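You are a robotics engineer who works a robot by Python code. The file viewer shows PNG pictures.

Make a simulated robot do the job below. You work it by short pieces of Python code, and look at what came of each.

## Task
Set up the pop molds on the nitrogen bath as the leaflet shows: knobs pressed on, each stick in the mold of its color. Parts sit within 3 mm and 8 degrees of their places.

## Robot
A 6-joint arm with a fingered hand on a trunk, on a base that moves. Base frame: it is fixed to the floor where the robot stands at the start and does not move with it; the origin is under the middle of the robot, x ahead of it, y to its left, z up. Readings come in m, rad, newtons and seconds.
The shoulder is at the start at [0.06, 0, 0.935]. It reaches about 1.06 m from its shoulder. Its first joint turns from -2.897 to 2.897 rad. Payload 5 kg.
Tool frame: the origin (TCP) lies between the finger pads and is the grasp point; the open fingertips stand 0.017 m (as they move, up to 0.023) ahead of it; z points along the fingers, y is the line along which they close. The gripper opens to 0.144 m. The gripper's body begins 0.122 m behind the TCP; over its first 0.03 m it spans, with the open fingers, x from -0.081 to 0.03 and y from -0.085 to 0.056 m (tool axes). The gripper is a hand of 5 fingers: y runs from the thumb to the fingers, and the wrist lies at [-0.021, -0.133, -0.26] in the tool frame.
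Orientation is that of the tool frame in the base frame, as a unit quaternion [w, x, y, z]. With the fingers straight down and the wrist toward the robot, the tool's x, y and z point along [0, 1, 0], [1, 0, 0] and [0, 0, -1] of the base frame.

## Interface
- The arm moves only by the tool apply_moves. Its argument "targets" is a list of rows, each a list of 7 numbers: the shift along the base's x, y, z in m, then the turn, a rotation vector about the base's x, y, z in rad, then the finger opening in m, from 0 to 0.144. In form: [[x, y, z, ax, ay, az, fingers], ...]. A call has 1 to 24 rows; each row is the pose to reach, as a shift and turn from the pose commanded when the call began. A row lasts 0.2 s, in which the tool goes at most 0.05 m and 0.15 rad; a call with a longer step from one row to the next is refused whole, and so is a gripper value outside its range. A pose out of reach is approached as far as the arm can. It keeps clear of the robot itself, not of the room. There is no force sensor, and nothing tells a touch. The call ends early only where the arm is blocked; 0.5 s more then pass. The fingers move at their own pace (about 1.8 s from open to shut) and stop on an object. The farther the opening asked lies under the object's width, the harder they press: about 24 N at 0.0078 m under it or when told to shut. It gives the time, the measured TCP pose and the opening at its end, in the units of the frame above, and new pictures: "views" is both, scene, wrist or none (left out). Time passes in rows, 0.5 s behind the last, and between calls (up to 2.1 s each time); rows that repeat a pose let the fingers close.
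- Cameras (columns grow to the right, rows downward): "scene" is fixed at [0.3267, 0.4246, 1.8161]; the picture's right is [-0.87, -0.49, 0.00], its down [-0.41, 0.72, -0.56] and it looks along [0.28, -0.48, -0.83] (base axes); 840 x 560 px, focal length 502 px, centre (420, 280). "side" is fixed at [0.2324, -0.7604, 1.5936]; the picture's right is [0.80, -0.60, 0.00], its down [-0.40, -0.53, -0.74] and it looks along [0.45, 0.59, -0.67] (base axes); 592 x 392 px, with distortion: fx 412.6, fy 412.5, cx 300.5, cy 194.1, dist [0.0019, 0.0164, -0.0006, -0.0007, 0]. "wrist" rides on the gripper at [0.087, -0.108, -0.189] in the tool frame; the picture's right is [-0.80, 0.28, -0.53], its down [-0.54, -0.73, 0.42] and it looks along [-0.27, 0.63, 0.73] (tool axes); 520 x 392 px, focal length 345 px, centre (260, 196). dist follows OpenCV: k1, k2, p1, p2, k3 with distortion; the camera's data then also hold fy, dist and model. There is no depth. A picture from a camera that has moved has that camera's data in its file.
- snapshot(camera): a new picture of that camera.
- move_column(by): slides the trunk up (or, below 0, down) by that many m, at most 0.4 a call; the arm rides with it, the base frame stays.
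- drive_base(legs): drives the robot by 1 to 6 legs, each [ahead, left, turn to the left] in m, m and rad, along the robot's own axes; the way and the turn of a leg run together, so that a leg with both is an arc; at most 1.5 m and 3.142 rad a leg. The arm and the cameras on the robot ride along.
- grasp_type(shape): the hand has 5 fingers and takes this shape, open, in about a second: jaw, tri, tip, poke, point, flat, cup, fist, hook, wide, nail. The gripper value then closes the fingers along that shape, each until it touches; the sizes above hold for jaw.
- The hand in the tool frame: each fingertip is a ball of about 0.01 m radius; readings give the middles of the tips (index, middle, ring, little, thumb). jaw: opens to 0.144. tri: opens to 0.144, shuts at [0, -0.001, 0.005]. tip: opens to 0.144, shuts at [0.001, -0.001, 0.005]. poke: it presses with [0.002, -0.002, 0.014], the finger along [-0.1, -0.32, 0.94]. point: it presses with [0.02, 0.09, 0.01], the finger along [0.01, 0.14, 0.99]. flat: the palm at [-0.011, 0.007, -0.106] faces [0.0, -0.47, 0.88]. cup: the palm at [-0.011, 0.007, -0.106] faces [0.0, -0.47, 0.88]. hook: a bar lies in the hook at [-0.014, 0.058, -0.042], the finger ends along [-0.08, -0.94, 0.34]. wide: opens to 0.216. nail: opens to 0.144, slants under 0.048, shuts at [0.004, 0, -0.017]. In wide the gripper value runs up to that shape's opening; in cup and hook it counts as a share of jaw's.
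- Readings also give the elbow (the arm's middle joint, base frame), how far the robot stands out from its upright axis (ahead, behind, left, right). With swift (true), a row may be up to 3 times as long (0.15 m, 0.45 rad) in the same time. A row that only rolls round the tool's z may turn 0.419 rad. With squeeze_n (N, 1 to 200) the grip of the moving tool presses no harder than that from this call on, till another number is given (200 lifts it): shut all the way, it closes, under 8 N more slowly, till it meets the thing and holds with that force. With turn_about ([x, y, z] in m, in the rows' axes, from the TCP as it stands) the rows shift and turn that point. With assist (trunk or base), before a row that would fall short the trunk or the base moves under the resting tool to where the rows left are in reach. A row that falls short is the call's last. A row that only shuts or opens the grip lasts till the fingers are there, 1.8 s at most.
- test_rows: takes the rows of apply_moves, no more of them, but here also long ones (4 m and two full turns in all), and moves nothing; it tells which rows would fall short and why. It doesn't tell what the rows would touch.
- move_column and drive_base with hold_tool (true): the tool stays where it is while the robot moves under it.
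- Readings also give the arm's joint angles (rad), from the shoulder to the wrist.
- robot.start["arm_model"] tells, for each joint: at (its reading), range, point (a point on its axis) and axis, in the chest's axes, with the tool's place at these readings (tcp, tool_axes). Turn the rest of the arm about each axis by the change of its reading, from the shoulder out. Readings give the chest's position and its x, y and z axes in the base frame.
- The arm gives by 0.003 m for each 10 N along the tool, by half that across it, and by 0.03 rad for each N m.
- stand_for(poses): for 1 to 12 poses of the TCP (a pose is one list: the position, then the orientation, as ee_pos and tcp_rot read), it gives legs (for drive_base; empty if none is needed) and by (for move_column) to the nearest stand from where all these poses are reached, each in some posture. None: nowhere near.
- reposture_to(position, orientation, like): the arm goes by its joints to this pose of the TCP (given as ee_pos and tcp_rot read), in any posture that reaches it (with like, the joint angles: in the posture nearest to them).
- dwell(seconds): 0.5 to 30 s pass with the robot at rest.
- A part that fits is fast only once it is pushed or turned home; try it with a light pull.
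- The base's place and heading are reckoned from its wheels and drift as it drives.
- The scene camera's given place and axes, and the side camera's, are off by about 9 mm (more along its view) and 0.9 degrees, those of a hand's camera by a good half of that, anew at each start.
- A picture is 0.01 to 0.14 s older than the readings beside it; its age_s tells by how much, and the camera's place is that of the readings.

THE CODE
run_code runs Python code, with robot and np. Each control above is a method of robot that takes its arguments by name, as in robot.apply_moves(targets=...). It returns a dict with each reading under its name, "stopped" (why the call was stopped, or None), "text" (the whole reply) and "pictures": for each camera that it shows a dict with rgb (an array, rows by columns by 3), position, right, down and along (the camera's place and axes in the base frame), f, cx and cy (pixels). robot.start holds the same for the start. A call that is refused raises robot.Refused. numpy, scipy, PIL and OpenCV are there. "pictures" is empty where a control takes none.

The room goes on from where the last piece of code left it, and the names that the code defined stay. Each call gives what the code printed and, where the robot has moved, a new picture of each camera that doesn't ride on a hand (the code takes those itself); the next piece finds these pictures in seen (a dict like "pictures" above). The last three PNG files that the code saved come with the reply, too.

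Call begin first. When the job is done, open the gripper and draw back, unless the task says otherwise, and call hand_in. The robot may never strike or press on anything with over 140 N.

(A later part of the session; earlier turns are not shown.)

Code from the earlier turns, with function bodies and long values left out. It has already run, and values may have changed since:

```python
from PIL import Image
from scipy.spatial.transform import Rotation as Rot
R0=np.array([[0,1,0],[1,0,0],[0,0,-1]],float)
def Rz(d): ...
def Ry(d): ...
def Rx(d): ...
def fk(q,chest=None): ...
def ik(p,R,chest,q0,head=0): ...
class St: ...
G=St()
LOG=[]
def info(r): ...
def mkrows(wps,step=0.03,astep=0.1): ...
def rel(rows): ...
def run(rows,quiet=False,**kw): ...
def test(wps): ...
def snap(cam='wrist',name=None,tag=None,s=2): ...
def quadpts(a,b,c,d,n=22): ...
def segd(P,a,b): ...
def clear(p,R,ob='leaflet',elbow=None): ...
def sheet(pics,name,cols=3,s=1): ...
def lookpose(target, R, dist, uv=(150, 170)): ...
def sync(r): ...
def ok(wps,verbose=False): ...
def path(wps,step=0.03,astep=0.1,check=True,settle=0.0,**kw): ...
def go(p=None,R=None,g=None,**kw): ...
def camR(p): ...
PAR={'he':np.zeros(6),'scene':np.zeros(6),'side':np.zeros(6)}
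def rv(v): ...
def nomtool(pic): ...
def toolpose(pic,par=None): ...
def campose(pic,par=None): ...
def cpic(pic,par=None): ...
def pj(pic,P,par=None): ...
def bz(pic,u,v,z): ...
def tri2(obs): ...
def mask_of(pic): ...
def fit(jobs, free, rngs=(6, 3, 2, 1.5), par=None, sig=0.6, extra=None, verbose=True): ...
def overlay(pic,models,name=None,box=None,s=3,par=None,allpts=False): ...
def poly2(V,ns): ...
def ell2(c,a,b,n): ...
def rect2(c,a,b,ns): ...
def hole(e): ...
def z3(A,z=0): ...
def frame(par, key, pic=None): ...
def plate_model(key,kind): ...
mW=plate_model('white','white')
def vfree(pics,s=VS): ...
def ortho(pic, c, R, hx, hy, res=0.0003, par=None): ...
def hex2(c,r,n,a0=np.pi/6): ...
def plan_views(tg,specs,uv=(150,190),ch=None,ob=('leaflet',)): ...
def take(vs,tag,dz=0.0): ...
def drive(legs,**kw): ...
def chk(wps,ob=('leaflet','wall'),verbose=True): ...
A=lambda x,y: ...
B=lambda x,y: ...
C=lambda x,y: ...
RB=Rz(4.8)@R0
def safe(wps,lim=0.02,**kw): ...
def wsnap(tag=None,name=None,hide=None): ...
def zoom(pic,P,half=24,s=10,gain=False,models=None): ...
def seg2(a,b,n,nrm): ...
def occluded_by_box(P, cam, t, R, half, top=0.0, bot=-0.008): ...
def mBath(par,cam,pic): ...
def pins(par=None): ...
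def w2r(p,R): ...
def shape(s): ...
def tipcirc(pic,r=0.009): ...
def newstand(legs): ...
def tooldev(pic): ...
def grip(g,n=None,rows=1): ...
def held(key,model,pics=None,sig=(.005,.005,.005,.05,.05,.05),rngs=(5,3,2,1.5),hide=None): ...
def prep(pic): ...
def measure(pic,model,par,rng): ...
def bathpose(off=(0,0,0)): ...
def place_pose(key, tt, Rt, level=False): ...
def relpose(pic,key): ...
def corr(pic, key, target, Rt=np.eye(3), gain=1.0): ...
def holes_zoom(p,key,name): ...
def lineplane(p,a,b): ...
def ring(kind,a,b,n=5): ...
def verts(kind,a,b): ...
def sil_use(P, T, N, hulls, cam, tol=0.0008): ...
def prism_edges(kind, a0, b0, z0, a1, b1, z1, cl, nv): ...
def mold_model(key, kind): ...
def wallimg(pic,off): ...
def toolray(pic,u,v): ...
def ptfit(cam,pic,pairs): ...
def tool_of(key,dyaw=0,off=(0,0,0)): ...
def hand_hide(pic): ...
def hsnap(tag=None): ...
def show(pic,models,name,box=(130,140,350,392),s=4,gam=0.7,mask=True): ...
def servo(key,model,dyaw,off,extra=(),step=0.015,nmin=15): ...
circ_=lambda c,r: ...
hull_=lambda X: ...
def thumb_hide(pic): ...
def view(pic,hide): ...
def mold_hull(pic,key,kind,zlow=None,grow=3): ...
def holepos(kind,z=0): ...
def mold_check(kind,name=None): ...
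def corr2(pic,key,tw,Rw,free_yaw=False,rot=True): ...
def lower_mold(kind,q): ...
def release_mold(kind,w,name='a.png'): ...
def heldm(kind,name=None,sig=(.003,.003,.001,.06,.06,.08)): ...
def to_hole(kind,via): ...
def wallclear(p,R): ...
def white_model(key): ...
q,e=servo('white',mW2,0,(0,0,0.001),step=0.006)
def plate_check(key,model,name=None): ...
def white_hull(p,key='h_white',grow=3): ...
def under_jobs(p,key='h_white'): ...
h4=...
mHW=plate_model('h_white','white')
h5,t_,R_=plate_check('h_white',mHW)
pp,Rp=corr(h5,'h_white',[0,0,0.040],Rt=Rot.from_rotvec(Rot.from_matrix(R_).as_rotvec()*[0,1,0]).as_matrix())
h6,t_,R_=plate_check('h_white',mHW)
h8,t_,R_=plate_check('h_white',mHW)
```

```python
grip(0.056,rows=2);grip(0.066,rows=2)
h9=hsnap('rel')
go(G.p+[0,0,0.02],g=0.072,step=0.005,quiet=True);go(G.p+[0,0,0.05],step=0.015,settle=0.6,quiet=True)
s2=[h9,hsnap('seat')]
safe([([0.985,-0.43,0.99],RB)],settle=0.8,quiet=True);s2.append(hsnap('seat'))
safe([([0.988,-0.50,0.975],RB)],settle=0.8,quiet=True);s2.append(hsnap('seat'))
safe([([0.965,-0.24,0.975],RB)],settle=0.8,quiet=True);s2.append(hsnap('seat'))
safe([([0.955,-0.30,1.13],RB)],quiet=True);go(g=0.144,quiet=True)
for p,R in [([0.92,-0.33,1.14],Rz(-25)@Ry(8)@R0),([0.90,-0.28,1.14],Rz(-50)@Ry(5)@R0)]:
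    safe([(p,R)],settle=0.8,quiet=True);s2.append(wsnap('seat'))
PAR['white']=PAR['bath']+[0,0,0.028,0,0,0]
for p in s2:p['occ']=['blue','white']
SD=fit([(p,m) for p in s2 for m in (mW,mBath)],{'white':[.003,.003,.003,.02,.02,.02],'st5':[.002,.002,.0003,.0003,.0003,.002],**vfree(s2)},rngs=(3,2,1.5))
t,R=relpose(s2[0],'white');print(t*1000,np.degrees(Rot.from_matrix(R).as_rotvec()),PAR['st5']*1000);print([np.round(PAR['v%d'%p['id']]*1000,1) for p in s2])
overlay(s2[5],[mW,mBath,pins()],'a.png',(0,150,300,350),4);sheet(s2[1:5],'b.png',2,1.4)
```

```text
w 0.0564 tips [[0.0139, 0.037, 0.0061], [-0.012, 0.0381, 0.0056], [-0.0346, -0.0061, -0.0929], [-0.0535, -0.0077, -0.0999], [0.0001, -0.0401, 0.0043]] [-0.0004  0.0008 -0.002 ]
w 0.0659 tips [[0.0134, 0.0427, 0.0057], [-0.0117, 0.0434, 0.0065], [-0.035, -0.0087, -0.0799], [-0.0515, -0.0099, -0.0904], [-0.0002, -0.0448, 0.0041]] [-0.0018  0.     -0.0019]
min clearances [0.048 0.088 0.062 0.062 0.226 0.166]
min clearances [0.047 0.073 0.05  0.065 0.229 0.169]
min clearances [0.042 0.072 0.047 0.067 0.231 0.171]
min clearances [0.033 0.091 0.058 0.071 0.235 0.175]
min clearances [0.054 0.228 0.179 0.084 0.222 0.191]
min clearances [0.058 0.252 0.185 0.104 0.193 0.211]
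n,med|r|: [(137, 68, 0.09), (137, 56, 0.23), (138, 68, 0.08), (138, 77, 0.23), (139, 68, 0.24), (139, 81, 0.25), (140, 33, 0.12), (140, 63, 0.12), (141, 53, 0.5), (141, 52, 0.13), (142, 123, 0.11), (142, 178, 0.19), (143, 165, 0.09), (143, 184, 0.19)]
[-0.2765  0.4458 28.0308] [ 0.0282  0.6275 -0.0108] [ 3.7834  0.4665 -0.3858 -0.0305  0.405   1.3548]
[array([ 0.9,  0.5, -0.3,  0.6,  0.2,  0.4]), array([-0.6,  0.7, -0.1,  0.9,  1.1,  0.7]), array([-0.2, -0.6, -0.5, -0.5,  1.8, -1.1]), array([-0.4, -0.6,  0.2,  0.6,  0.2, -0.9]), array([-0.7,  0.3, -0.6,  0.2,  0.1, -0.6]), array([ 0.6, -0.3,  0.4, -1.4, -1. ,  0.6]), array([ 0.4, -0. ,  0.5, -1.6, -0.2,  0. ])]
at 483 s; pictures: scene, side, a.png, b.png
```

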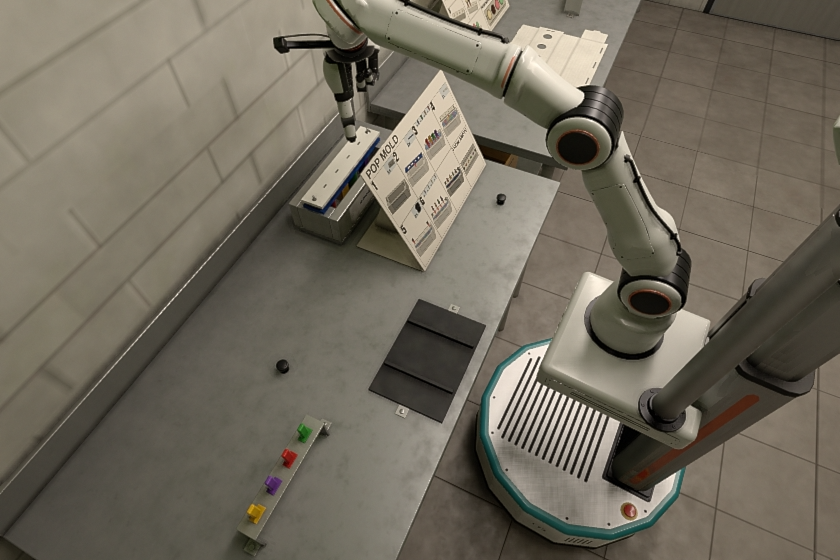

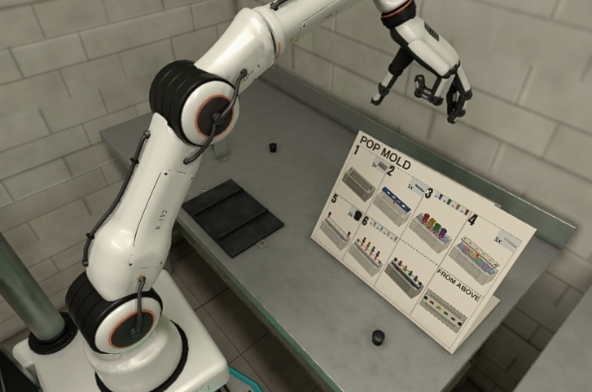

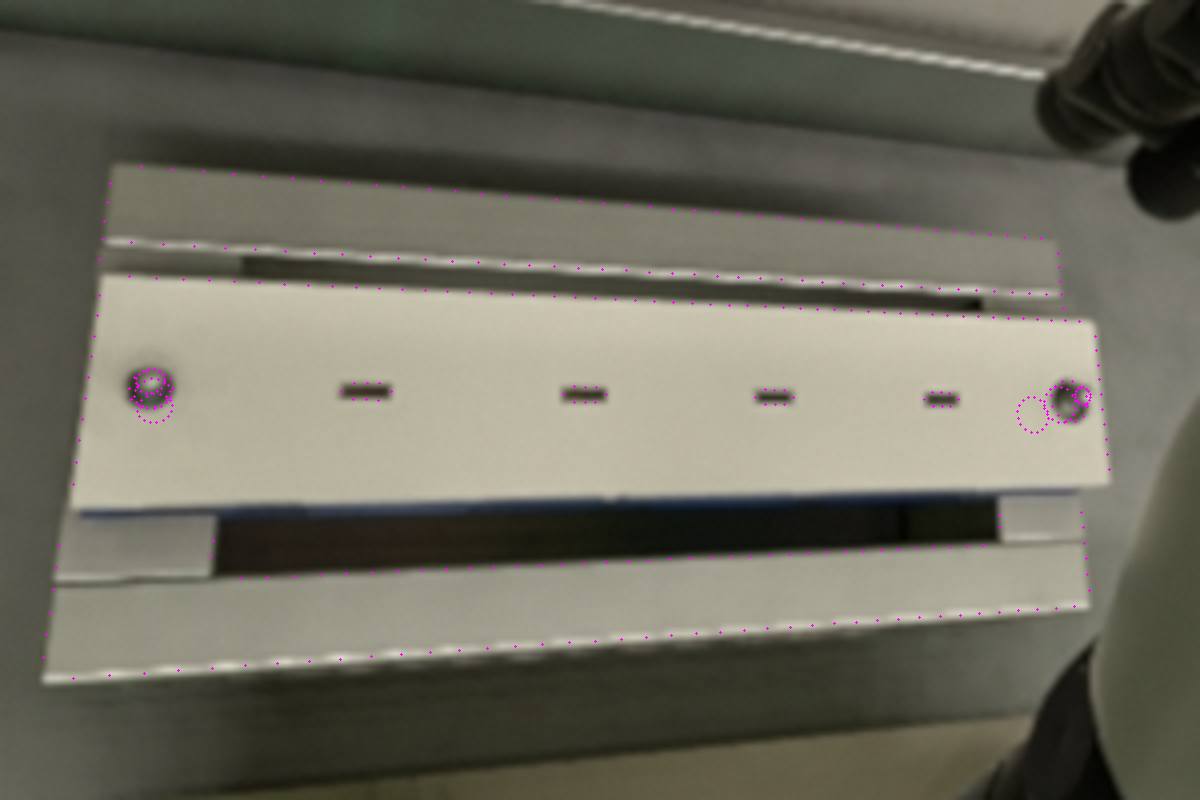

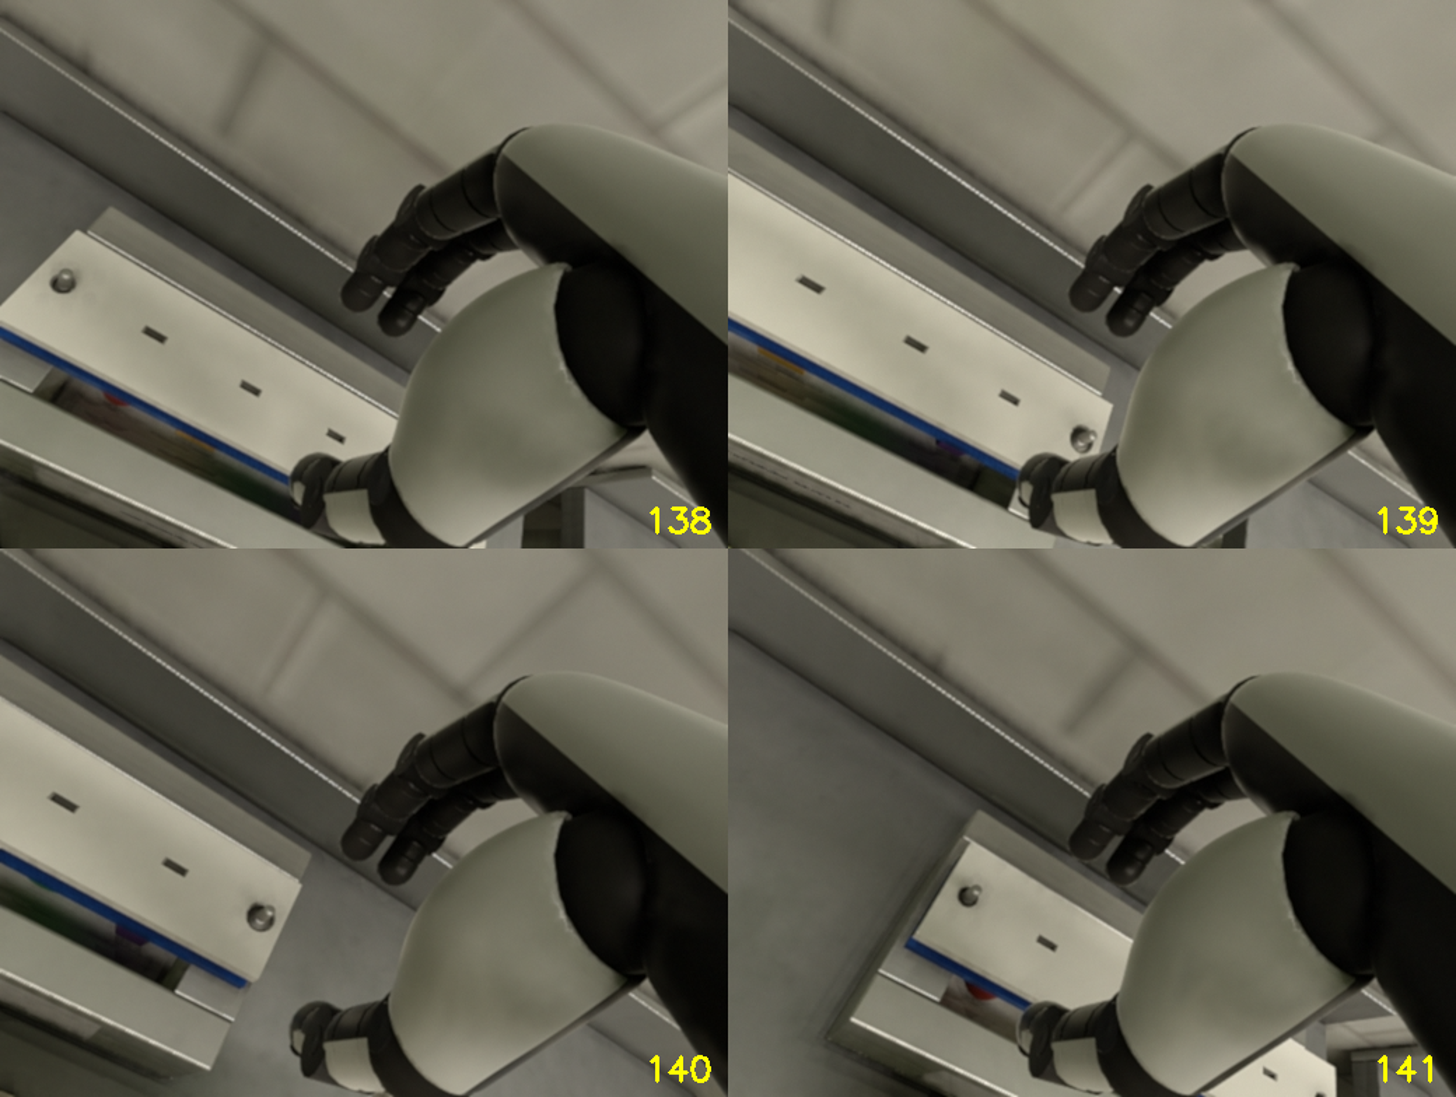

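```python
PAR['white'][3:5]=0
safe([([0.68,-0.35,1.14],R0),([0.58,-0.48,1.02],R0)],quiet=True);go(g=0.08,quiet=True)
k2=np.array([0.610,-0.514,0.812])
kv=plan_views(k2,[(0,0,0,0.28),(0,-20,0,0.31),(-35,-15,0,0.30),(25,-5,0,0.28)],uv=(190,240))
kp=[]
for p,R in kv:
    try:
        safe([(p,R)],settle=0.8,quiet=True);kp.append(hsnap('knob'))
    except RuntimeError as e: print(e)
Image.fromarray(np.hstack([zoom(p,k2,30,7,True) for p in kp])).save('a.png')
Image.fromarray(np.hstack([zoom(p,[0.8153,0.1635,0.812],24,9,True) for p in (LOG[127],LOG[70],LOG[16])])).save('b.png')
```

```text
min clearances [0.053 0.242 0.183 0.159 0.222 0.246]
(0, 0, 0) [ 0.5884 -0.5538  0.8667] [ 0.88  0.03  0.    2.25  0.73  0.72 -1.77] 0.0 [array([0.03 , 0.274, 0.204, 0.314])] low 0.852 xmax 0.688
(0, -20, 0) [ 0.5491 -0.5487  0.8758] [ 1.16 -0.03  0.    2.49  1.18  1.04 -2.57] 0.0 [array([0.086, 0.345, 0.272, 0.392])] low 0.829 xmax 0.648
(-35, -15, 0) [ 0.5494 -0.5161  0.8737] [ 0.71 -0.27  0.    2.57  1.07  0.11 -1.2 ] 0.046 [array([0.081, 0.266, 0.254, 0.354])] low 0.835 xmax 0.637
(25, -5, 0) [ 0.603  -0.5612  0.8646] [ 0.95  0.22  0.    2.06  0.63  1.12 -2.3 ] 0.0 [array([0.005, 0.273, 0.188, 0.297])] low 0.841 xmax 0.722
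min clearances [0.03  0.274 0.204 0.468 0.631 0.575]
min clearances [0.04  0.29  0.219 0.475 0.653 0.594]
min clearances [0.079 0.266 0.254 0.502 0.642 0.64 ]
would fall short: row 1 (row 1: joint 3 at its end (1 is at the shoulder); short by 0.027 m and 0.489 rad; no clear posture reaches the last pose from here; it does with the base 0.0 m ahead and 0.1 to the left; it does with the tool turned by [0.157, 0.209, 0.0] rad about the base axes; with assist the robot looks for a place f
not in reach
min clearances [0.005 0.273 0.188 0.433 0.637 0.561]
too near
at 493 s; pictures: scene, side, a.png, b.png
```

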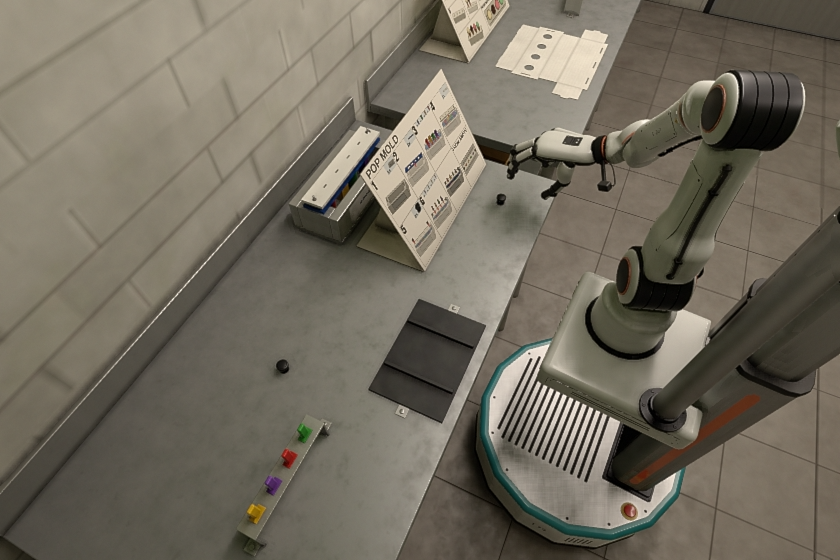

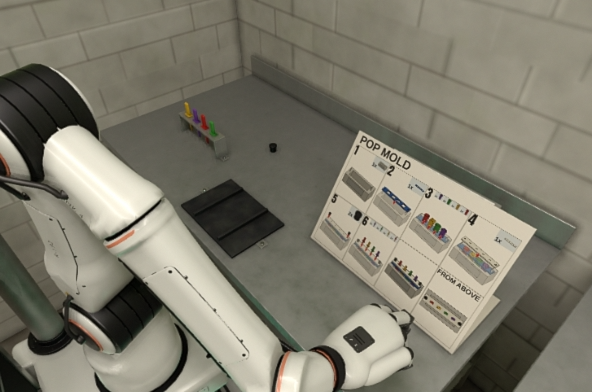

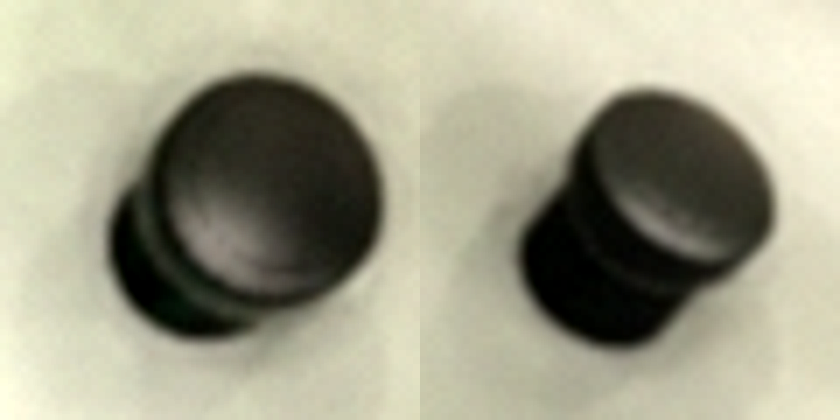

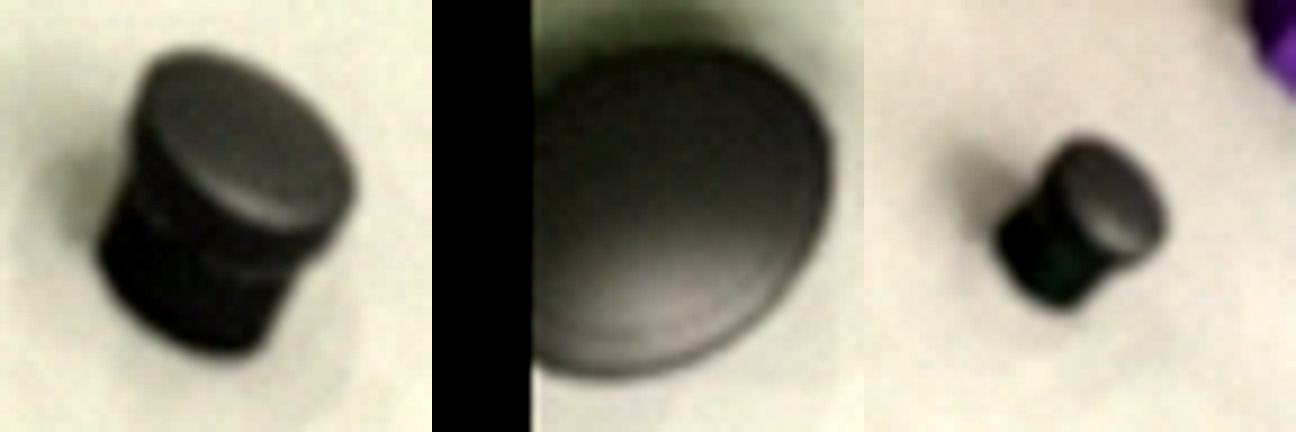

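```python
def knob_model(key):
    # frame at the middle of the foot; d=[cap r, body r, cap top z, cap bottom z]
    def m(par,cam,pic):
        t,R=frame(par,key,pic);r1,r2,H,hc=par['knob_d'];cl=(cam-t)@R;es=[]
        for a,z,sg in ((r1,H,1),(r1,hc,-1),(r2,0,-1)):
            P,T,N=ell2((0,0),a,a,48);es.append((z3(P,z),z3(T),z3(N,0.7*sg)))
        es.append(prism_edges('knob',r2,r2,hc,r2,r2,0,cl,6));es.append(prism_edges('knob',r1,r1,H,r1,r1,hc,cl,2))
        P,T,N=[np.vstack([x[i] for x in es]) for i in range(3)]
        V=lambda a,z:z3(verts('red',a,a),z)
        use=sil_use(P,T,N,[np.vstack([V(r1,H),V(r1,hc)]),np.vstack([V(r2,hc),V(r2,0)])],cl)
        return P@R.T+t,T@R.T,N@R.T,use,np.array([-.33,-.33,-.33]),4
    return m
PAR['knob_d']=np.array([0.013,0.011,0.022,0.016])
PAR['knob2']=np.array([0.6104,-0.514,0.8025,0,0,0]);PAR['knob1']=np.array([0.8153,0.1635,0.8025,0,0,0])
mK1=knob_model('knob1');mK2=knob_model('knob2');mKH=knob_model('h_knob')
k1v=[LOG[i] for i in (127,123,16,14,15,48,35,34,68)];k2v=kp+[LOG[2],LOG[3]]
for p in k1v+k2v: p.setdefault('stand',0)
SD=fit([(p,mK1) for p in k1v]+[(p,mK2) for p in k2v],{'knob1':[.003,.003,.002,0,0,0],'knob2':[.003,.003,.002,0,0,0],'knob_d':[.002,.002,.003,.003],**vfree([p for p in k1v+k2v if 'v%d'%p['id'] not in PAR])},rngs=(5,3,2,1.5))
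for k in ('knob1','knob2','knob_d'): print(k,PAR[k]*1000,SD[k]*1000)
Image.fromarray(np.hstack([zoom(p,k2,30,7,True,[mK2]) for p in kp]+[zoom(LOG[127],[0.8153,0.1635,0.812],30,7,True,[mK1])])).save('a.png')
```

```text
n,med|r|: [(127, 76, 0.09), (123, 76, 0.13), (16, 78, 0.08), (14, 75, 0.07), (15, 78, 0.09), (48, 76, 0.08), (35, 76, 0.12), (34, 77, 0.15), (68, 52, 0.19), (144, 70, 0.09), (145, 76, 0.06), (2, 38, 0.09), (3, 72, 0.07)]
knob1 [815.244  163.5489 799.9887   0.       0.       0.    ] [0.1026 0.0646 0.1648 0.     0.     0.    ]
knob2 [ 609.7913 -516.4417  800.7379    0.        0.        0.    ] [0.448  0.3207 0.6673 0.     0.     0.    ]
knob_d [12.8698 10.885  21.7524 16.9534] [0.044  0.0571 0.1409 0.2793]
at 493 s; pictures: a.png
```

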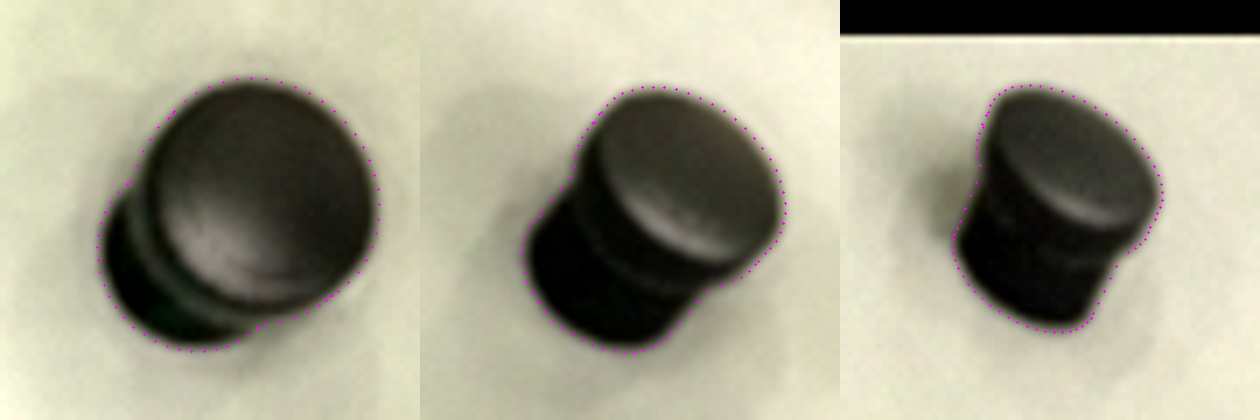

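```python
PAR['knob2'][5]=np.radians(-10)
go([0.58,-0.53,0.92],Rz(-10)@R0,quiet=True);go(g=0.042,quiet=True);G.bias=np.zeros(3)
ko=Rz(-10)@np.array([-0.001,0,0])
q1,e1=servo('knob2',mK2,0,ko+[0,0,0.075])
G.bias=-e1*0.6
q2,e2=servo('knob2',mK2,0,ko+[0,0,0.045],step=0.01)
Image.fromarray(np.hstack([show(q,[mK2],None,s=3.5,mask=False) for q in (q1,q2)])).save('a.png')
```

```text
n,med|r|: [(146, 60, 0.06)]
 err mm [-0.84  0.41 -1.05] deg [ 0.13 -0.15 -0.11] n 60
n,med|r|: [(147, 70, 0.09)]
 err mm [-0.44 -0.96 -1.  ] deg [ 0.23 -0.06 -0.13] n 70
at 499 s; pictures: scene, side, a.png
```

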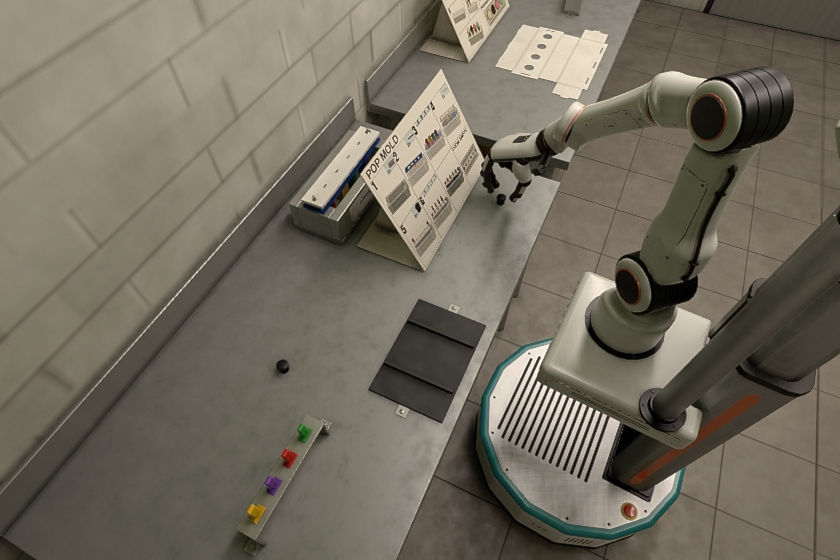

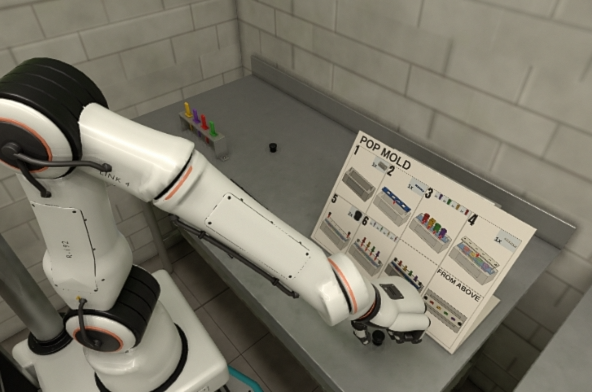

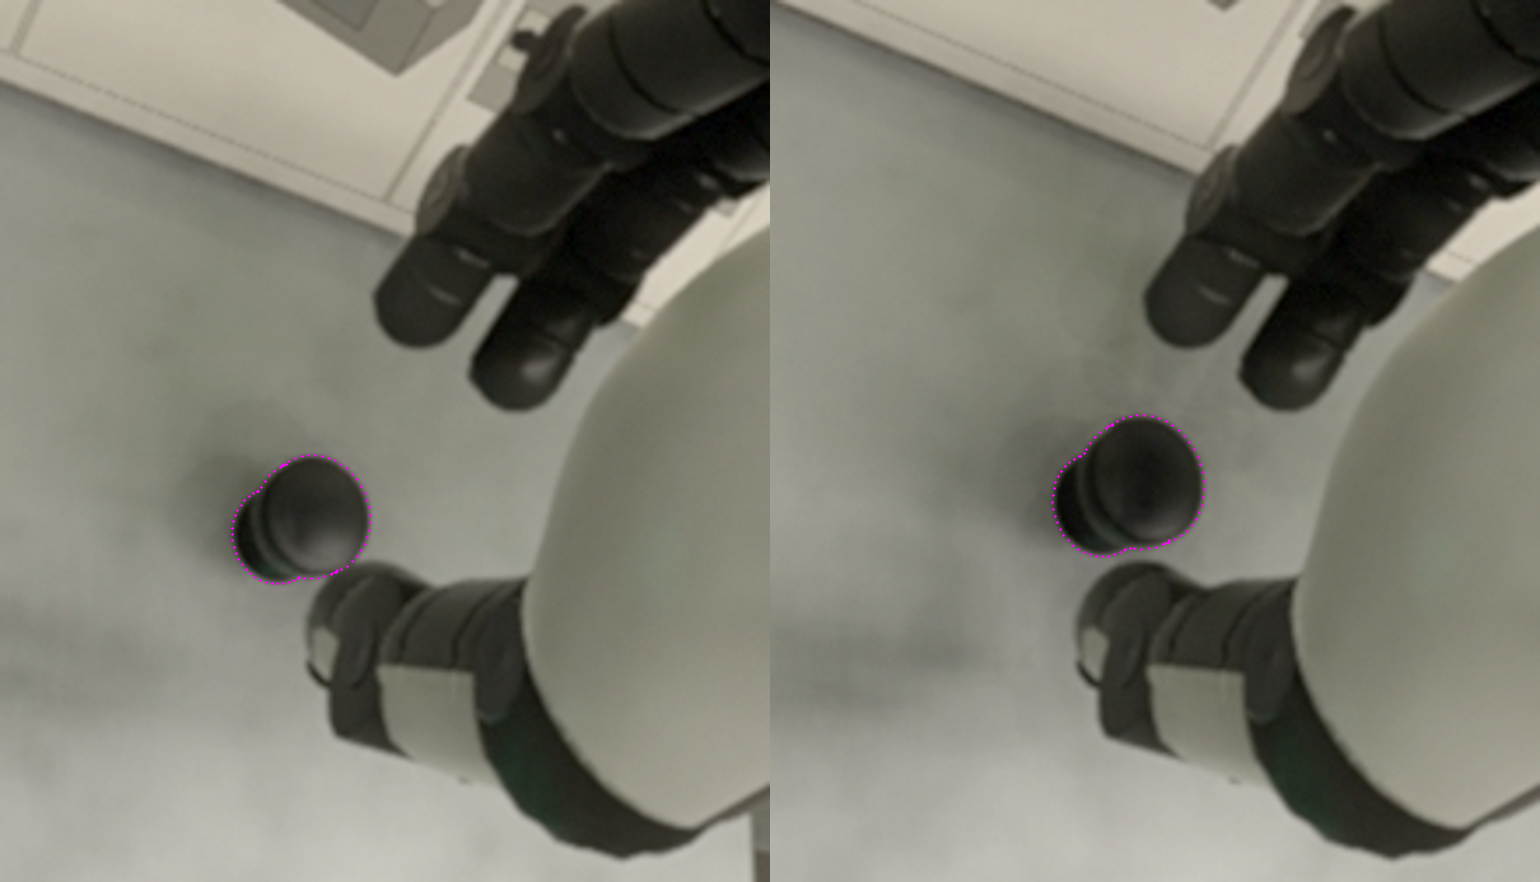

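```python
G.bias=G.bias-e2*0.6
q3,e=servo('knob2',mK2,0,ko+[0,0,0.0225],step=0.006)
if np.abs(e).max()>0.001: go(G.p-e*0.8,settle=0.4)
grip(0.027);q4=hsnap('pre');grip(0.0,10,4);r=robot.dwell(seconds=1);G.last=r
def knob_held(name=None,sig=(.002,.002,.0005,.03,.03,0)):
    q=hsnap('held');t,R=toolpose(q);uv=pj(q,np.array(q['fingertips'])@R.T+t)
    hide=thumb_hide(q)+[hull_([circ_(uv[i],16),circ_(uv[i]+[15,-30],17)]) for i in (0,1)]
    qm=view(q,hide);SD=fit([(qm,mKH)],{'h_knob':list(sig)},rngs=(4,2,1.5))
    print('h_knob',np.round(PAR['h_knob'][:3]*1000,2),np.round(np.degrees(PAR['h_knob'][3:]),2),'sd',np.round(SD['h_knob'][:3]*1000,2),np.round(np.degrees(SD['h_knob'][3:]),2),'w',G.last['gripper_width'])
    if name: show(qm,[mKH],name,(210,215,310,325),8,0.5)
    return q,qm
PAR['h_knob']=np.array([0.001,0,-0.0225,0,0,0])
q5,_=knob_held('a.png')
show(q4,[mK2],'b.png',(210,215,310,325),8,0.5,False);
```

```text
n,med|r|: [(148, 73, 0.15)]
 err mm [ 0.84  0.29 -0.89] deg [ 0.17 -0.08 -0.17] n 73
w 0.0242 tips [[0.0116, 0.0229, 0.0064], [-0.0129, 0.0232, 0.0069], [-0.0349, -0.0096, -0.0799], [-0.0515, -0.0116, -0.0881], [-0.0001, -0.0237, 0.0038]] [-0.0002  0.0006 -0.0015]
w 0.0161 tips [[0.0134, 0.0178, 0.0068], [-0.0121, 0.0194, 0.0055], [-0.0347, -0.0089, -0.0898], [-0.0516, -0.0091, -0.0985], [-0.0002, -0.0197, 0.0033]] [-0.0002  0.0006 -0.0016]
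n,med|r|: [(150, 22, 0.06)]
h_knob [  1.72  -0.13 -22.39] [1.08 0.11 0.  ] sd [0.35 0.23 0.48] [1.06 1.55 0.  ] w 0.0161
at 504 s; pictures: scene, side, a.png, b.png
```

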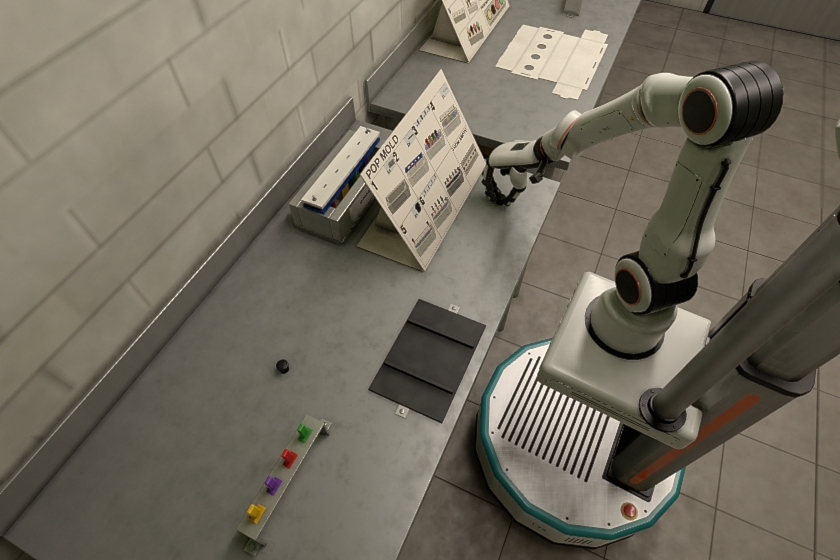

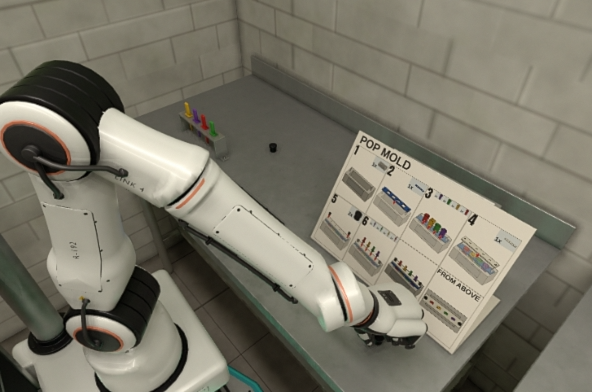

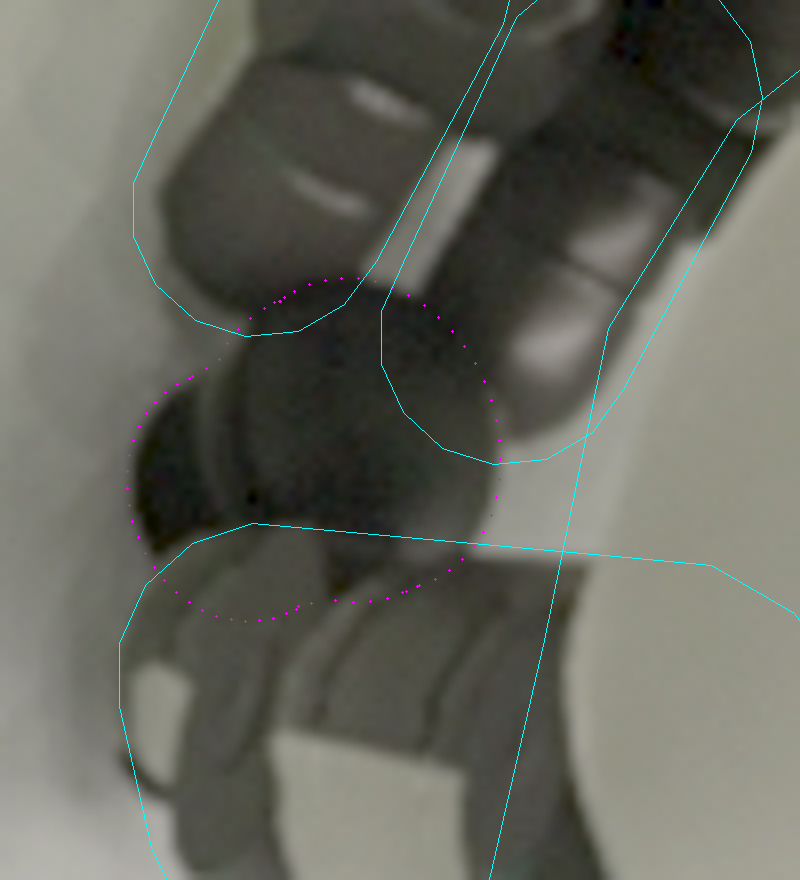

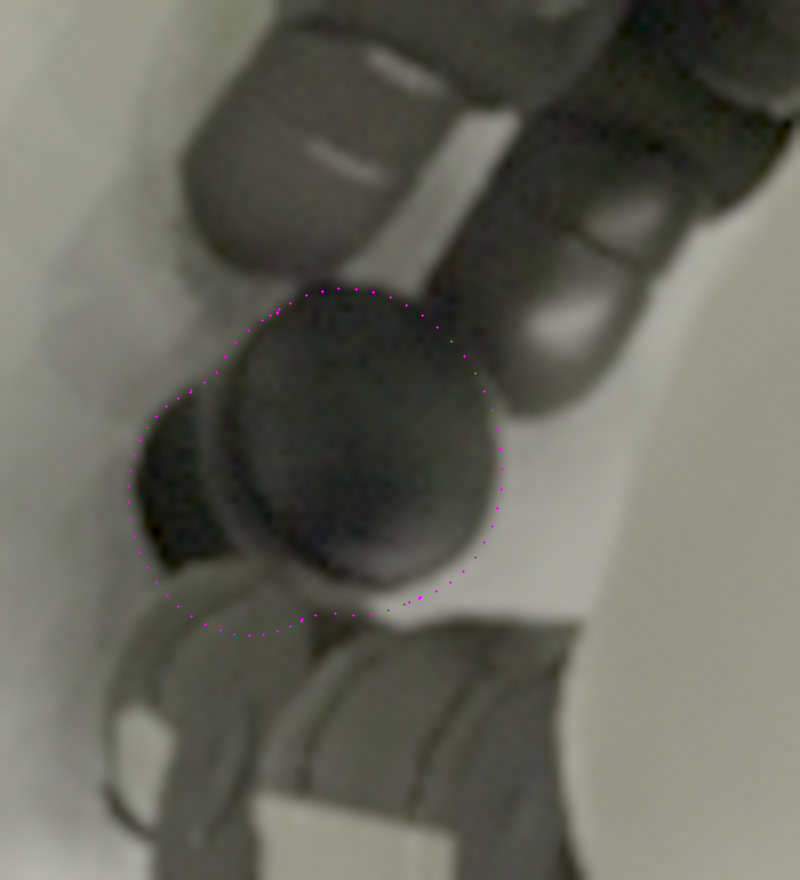

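```python
go(G.p+[0,0,0.03],step=0.006,settle=0.8);q6,_=knob_held('a.png')
STUD={1:np.array([0,0.137,0.0]),2:np.array([0,-0.137,0.0])}
def studpts(zs=(0.028,0.039),r=0.003):
    t,R=frame(PAR,'bath');return np.vstack([z3(ell2(STUD[k][:2],r,r,24)[0],z)@R.T+t for k in(1,2) for z in zs])
tb,Rb=bathpose()
Image.fromarray(np.vstack([np.hstack([zoom(p,tb+Rb@(STUD[1]+[0,0,0.033]),16,14,True,[studpts(),mW]) for p in (s2[0],s2[1],s2[4])]),np.hstack([zoom(p,tb+Rb@(STUD[2]+[0,0,0.033]),16,14,True,[studpts(),mW]) for p in (s2[2],s2[3],s2[6])])])).save('b.png')
```

```text
t 506.3 pos [ 0.6054 -0.5154  0.8536] dp(mm) [ 0.   0.7 -1.2] dR(deg) [ 0.15 -0.15 -0.15] w 0.0163 q [0.737, -0.026, 0.0, 2.363, 0.852, 0.463, -1.503]  
n,med|r|: [(151, 23, 0.09)]
h_knob [  1.77  -0.2  -22.32] [0.63 0.25 0.  ] sd [0.34 0.22 0.48] [0.92 1.61 0.  ] w 0.0163
at 506 s; pictures: scene, side, a.png, b.png
```

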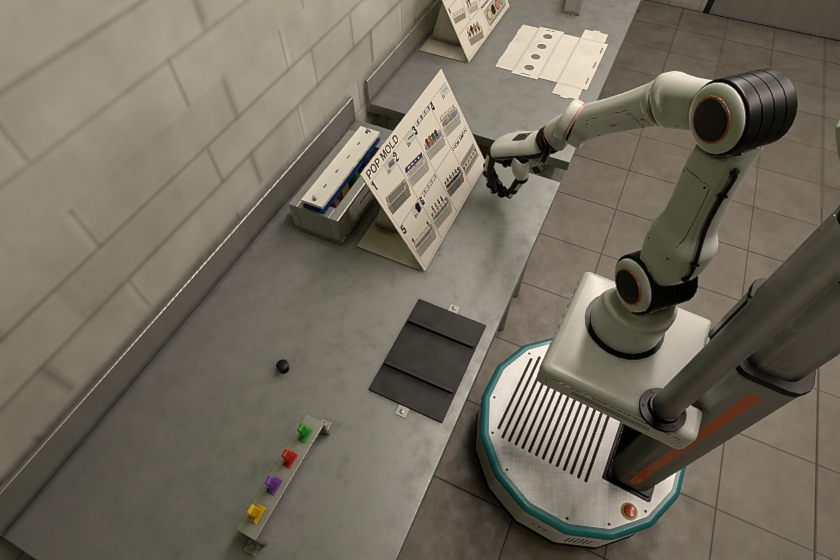

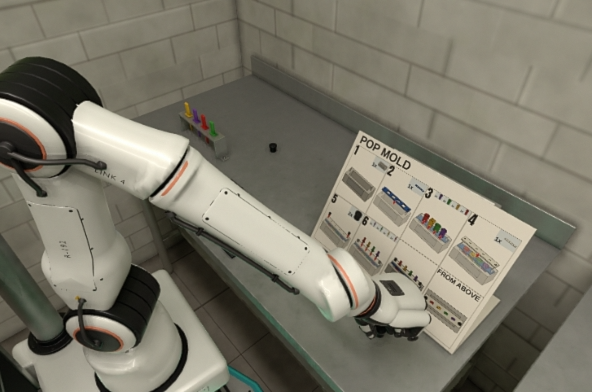

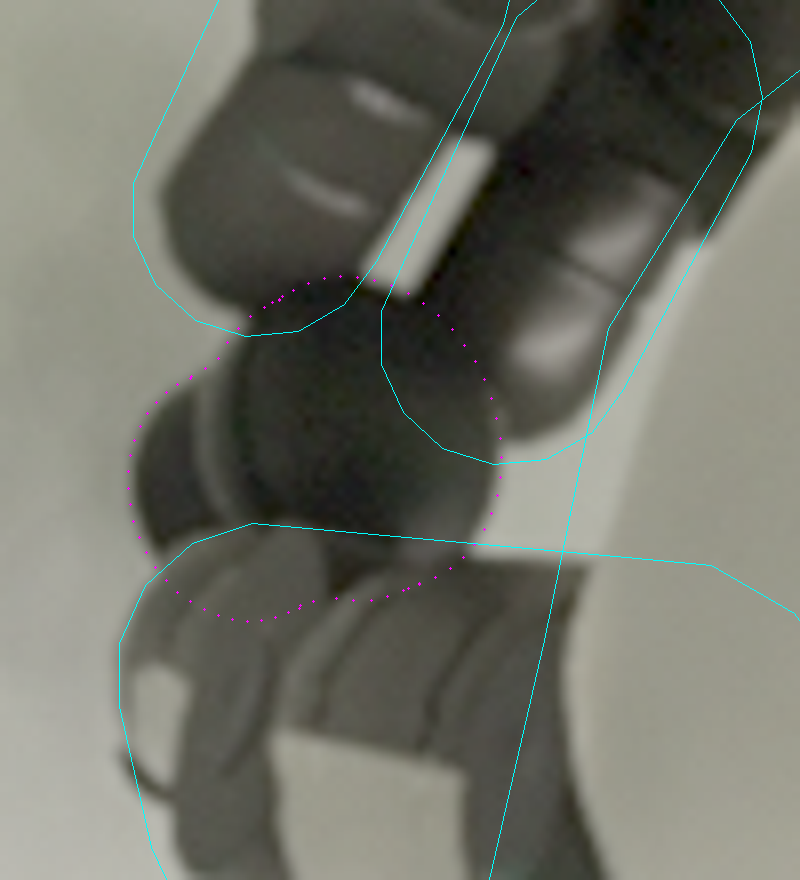

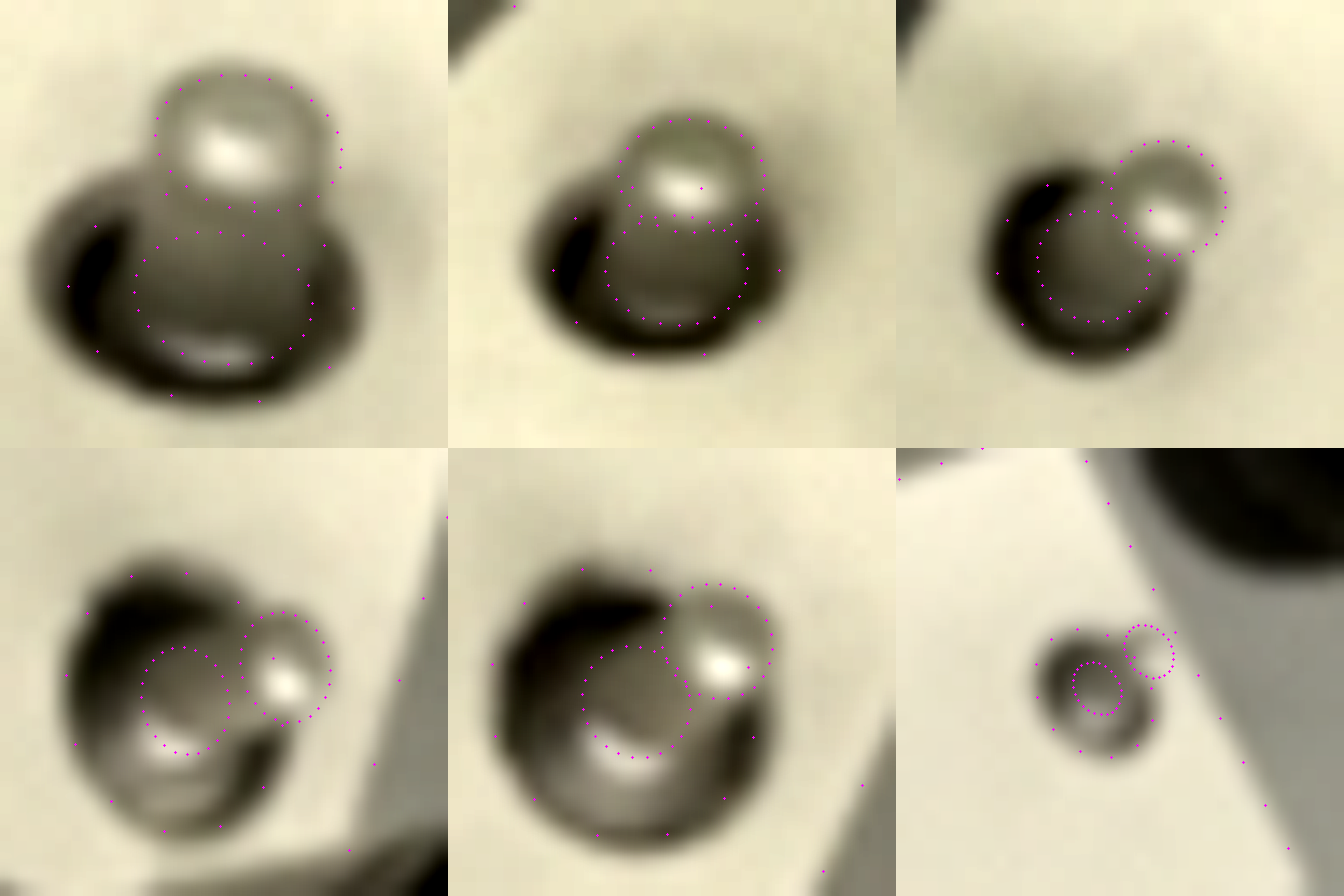

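```python
def white_seated(par,cam,pic):
    t,R=frame(par,'white');W,L,th,hp,r1,r2,pitch,sx,sy=par['white_d']
    es=[rect2((0,0),W/2,L/2,[12,60])]+[hole(rect2((0,k*pitch),sx,sy,[1,4])) for k in(1.5,0.5,-0.5,-1.5)]
    P,T,N=[z3(np.vstack([e[i] for e in es]))@R.T for i in range(3)];P=P+t
    v=cam-P;f=(N*v).sum(1)/np.abs(v@R[:,2]);use=f<0.05;use[144:]=True
    return P,T,N,use,np.array([.33,.33,.33]),8
SD=fit([(p,m) for p in s2 for m in (white_seated,mBath)],{'white':[.001,.001,.0005,0,0,.005],'white_d':[.001,.001,0,0,0,0,.0003,.0005,.0005],'bath_d':[.0005]*5,**vfree(s2)},rngs=(2,1.5))
print(relpose(s2[0],'white')[0]*1000,PAR['white_d']*1000,PAR['bath_d']*1000)
def knob_check(k,name=None):
    q,qm=knob_held(sig=(.0015,.0015,.0002,.02,.02,0));q['occ']=['blue','white']
    t,R=frame(PAR,'h_knob',q);V=np.vstack([z3(verts('red',.014,.014),z) for z in (0,0.023)]);kh=hull_([pj(q,V@R.T+t)+3*np.array(d) for d in((1,0),(-1,0),(0,1),(0,-1))])
    qp=view(q,q['hide']+[kh])
    SD=fit([(qp,white_seated),(qp,mBath)],vfree([q],[0.001,0.001,0.0007]+[0.0015]*3),rngs=(4,2,1.5))
    t,R=relpose(q,'h_knob');t=t-STUD[k]
    print(' foot rel stud',np.round(t*1000,2),'deg',np.round(np.degrees(Rot.from_matrix(R).as_rotvec()),2),'v',np.round(PAR['v%d'%q['id']]*1000,1),np.round(SD['v%d'%q['id']][:3]*1000,2))
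    if name: show(qp,[mKH,white_seated,mBath,studpts()],name,(60,150,330,392),4,0.7,False)
    return q,t,R
def studpose(k,z): return bathpose(STUD[k]+[0,0,z])
pp,Rp=w2r(*place_pose('h_knob',*studpose(2,0.075),level=True));print(pp)
safe([([0.60,-0.49,0.97],None),([0.64,-0.40,1.14],RB),([0.80,-0.35,1.145],RB),([0.94,-0.35,1.13],RB),([0.98,-0.42,1.04],RB),(pp,Rp)],step=0.025,settle=0.8)
q,t_,R_=knob_check(2,'a.png')
pp,Rp=corr2(q,'h_knob',*studpose(2,0.046),rot=False);safe([(pp,Rp)],step=0.008,settle=0.8)
q,t_,R_=knob_check(2,'b.png')
```

```text
n,med|r|: [(137, 64, 0.04), (137, 56, 0.14), (138, 79, 0.09), (138, 76, 0.08), (139, 79, 0.21), (139, 81, 0.15), (140, 32, 0.08), (140, 63, 0.07), (141, 53, 0.25), (141, 53, 0.12), (142, 124, 0.11), (142, 178, 0.14), (143, 104, 0.09), (143, 184, 0.18)]
[-0.1771  0.5523 28.0103] [ 58.0153 300.5931   5.     136.8341   4.7637   7.353   58.0089   2.2907   6.3281] [ 68.9557 154.0636  46.2625 120.3822   0.4278]
[ 0.9879 -0.4664  0.9923]
min clearances [0.014 0.09  0.064 0.065 0.228 0.168]
Traceback (most recent call last):
  File "code89", line 21, in <module>
    safe([([0.60,-0.49,0.97],None),([0.64,-0.40,1.14],RB),([0.80,-0.35,1.145],RB),([0.94,-0.35,1.13],RB),([0.98,-0.42,1.04],RB),(pp,Rp)],step=0.025,settle=0.8)
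    ~~~~^^^^^^^^^^^^^^^^^^^^^^^^^^^^^^^^^^^^^^^^^^^^^^^^^^^^^^^^^^^^^^^^^^^^^^^^^^^^^^^^^^^^^^^^^^^^^^^^^^^^^^^^^^^^^^^^^^^^^^^^^^^^^^^^^^^^^^^^^^^^^^^^^^^^^^^
  File "code28", line 5, in safe
    if m.min()<lim: raise RuntimeError('too near')
                    ^^^^^^^^^^^^^^^^^^^^^^^^^^^^^^
RuntimeError: too near
at 506 s; pictures: none, as the robot has not moved
```

```python
go([0.595,-0.50,0.95],step=0.02,quiet=True)
safe([([0.64,-0.40,1.14],RB),([0.80,-0.35,1.145],RB),([0.94,-0.35,1.13],RB),([0.98,-0.42,1.04],RB),(pp,Rp)],step=0.025,settle=0.8)
q,t_,R_=knob_check(2,'a.png')
pp,Rp=corr2(q,'h_knob',*studpose(2,0.046),rot=False);safe([(pp,Rp)],step=0.008,settle=0.8)
q,t_,R_=knob_check(2,'b.png')
```

```text
min clearances [0.026 0.09  0.064 0.065 0.228 0.168]
t 515.8 pos [ 0.9859 -0.4658  0.992 ] dp(mm) [-2.   0.6 -0.3] dR(deg) [-0.16  0.02  0.01] w 0.0152 q [0.333, 0.749, 0.0, 0.904, 0.026, 1.059, -0.817]  
n,med|r|: [(152, 21, 0.12)]
h_knob [  1.32  -0.67 -22.31] [-0.15  0.67  0.  ] sd [0.29 0.18 0.2 ] [0.78 1.04 0.  ] w 0.0152
n,med|r|: [(152, 70, 0.23), (152, 72, 0.12)]
 foot rel stud [-2.56  0.64 73.59] deg [-0.22  0.7   0.02] v [ 0.3  0.4  0.  -0.2  0.7  0.5] [0.14 0.18 0.25]
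min clearances [0.05  0.065 0.047 0.062 0.226 0.166]
t 517.5 pos [ 0.9913 -0.4669  0.9632] dp(mm) [ 0.8 -0.1 -1.5] dR(deg) [-0.16  0.02  0.01] w 0.0152 q [0.332, 0.768, 0.0, 0.937, 0.058, 0.998, -0.819]  
n,med|r|: [(153, 23, 0.13)]
h_knob [  1.29  -0.68 -22.3 ] [-0.42  0.93  0.  ] sd [0.27 0.17 0.2 ] [0.75 1.01 0.  ] w 0.0152
n,med|r|: [(153, 28, 0.1), (153, 67, 0.06)]
 foot rel stud [ 1.65 -0.79 45.15] deg [-0.5   0.98  0.02] v [-0.4 -0.1 -0.3  0.1  0.  -0.3] [0.12 0.19 0.26]
at 518 s; pictures: scene, side, a.png, b.png
```

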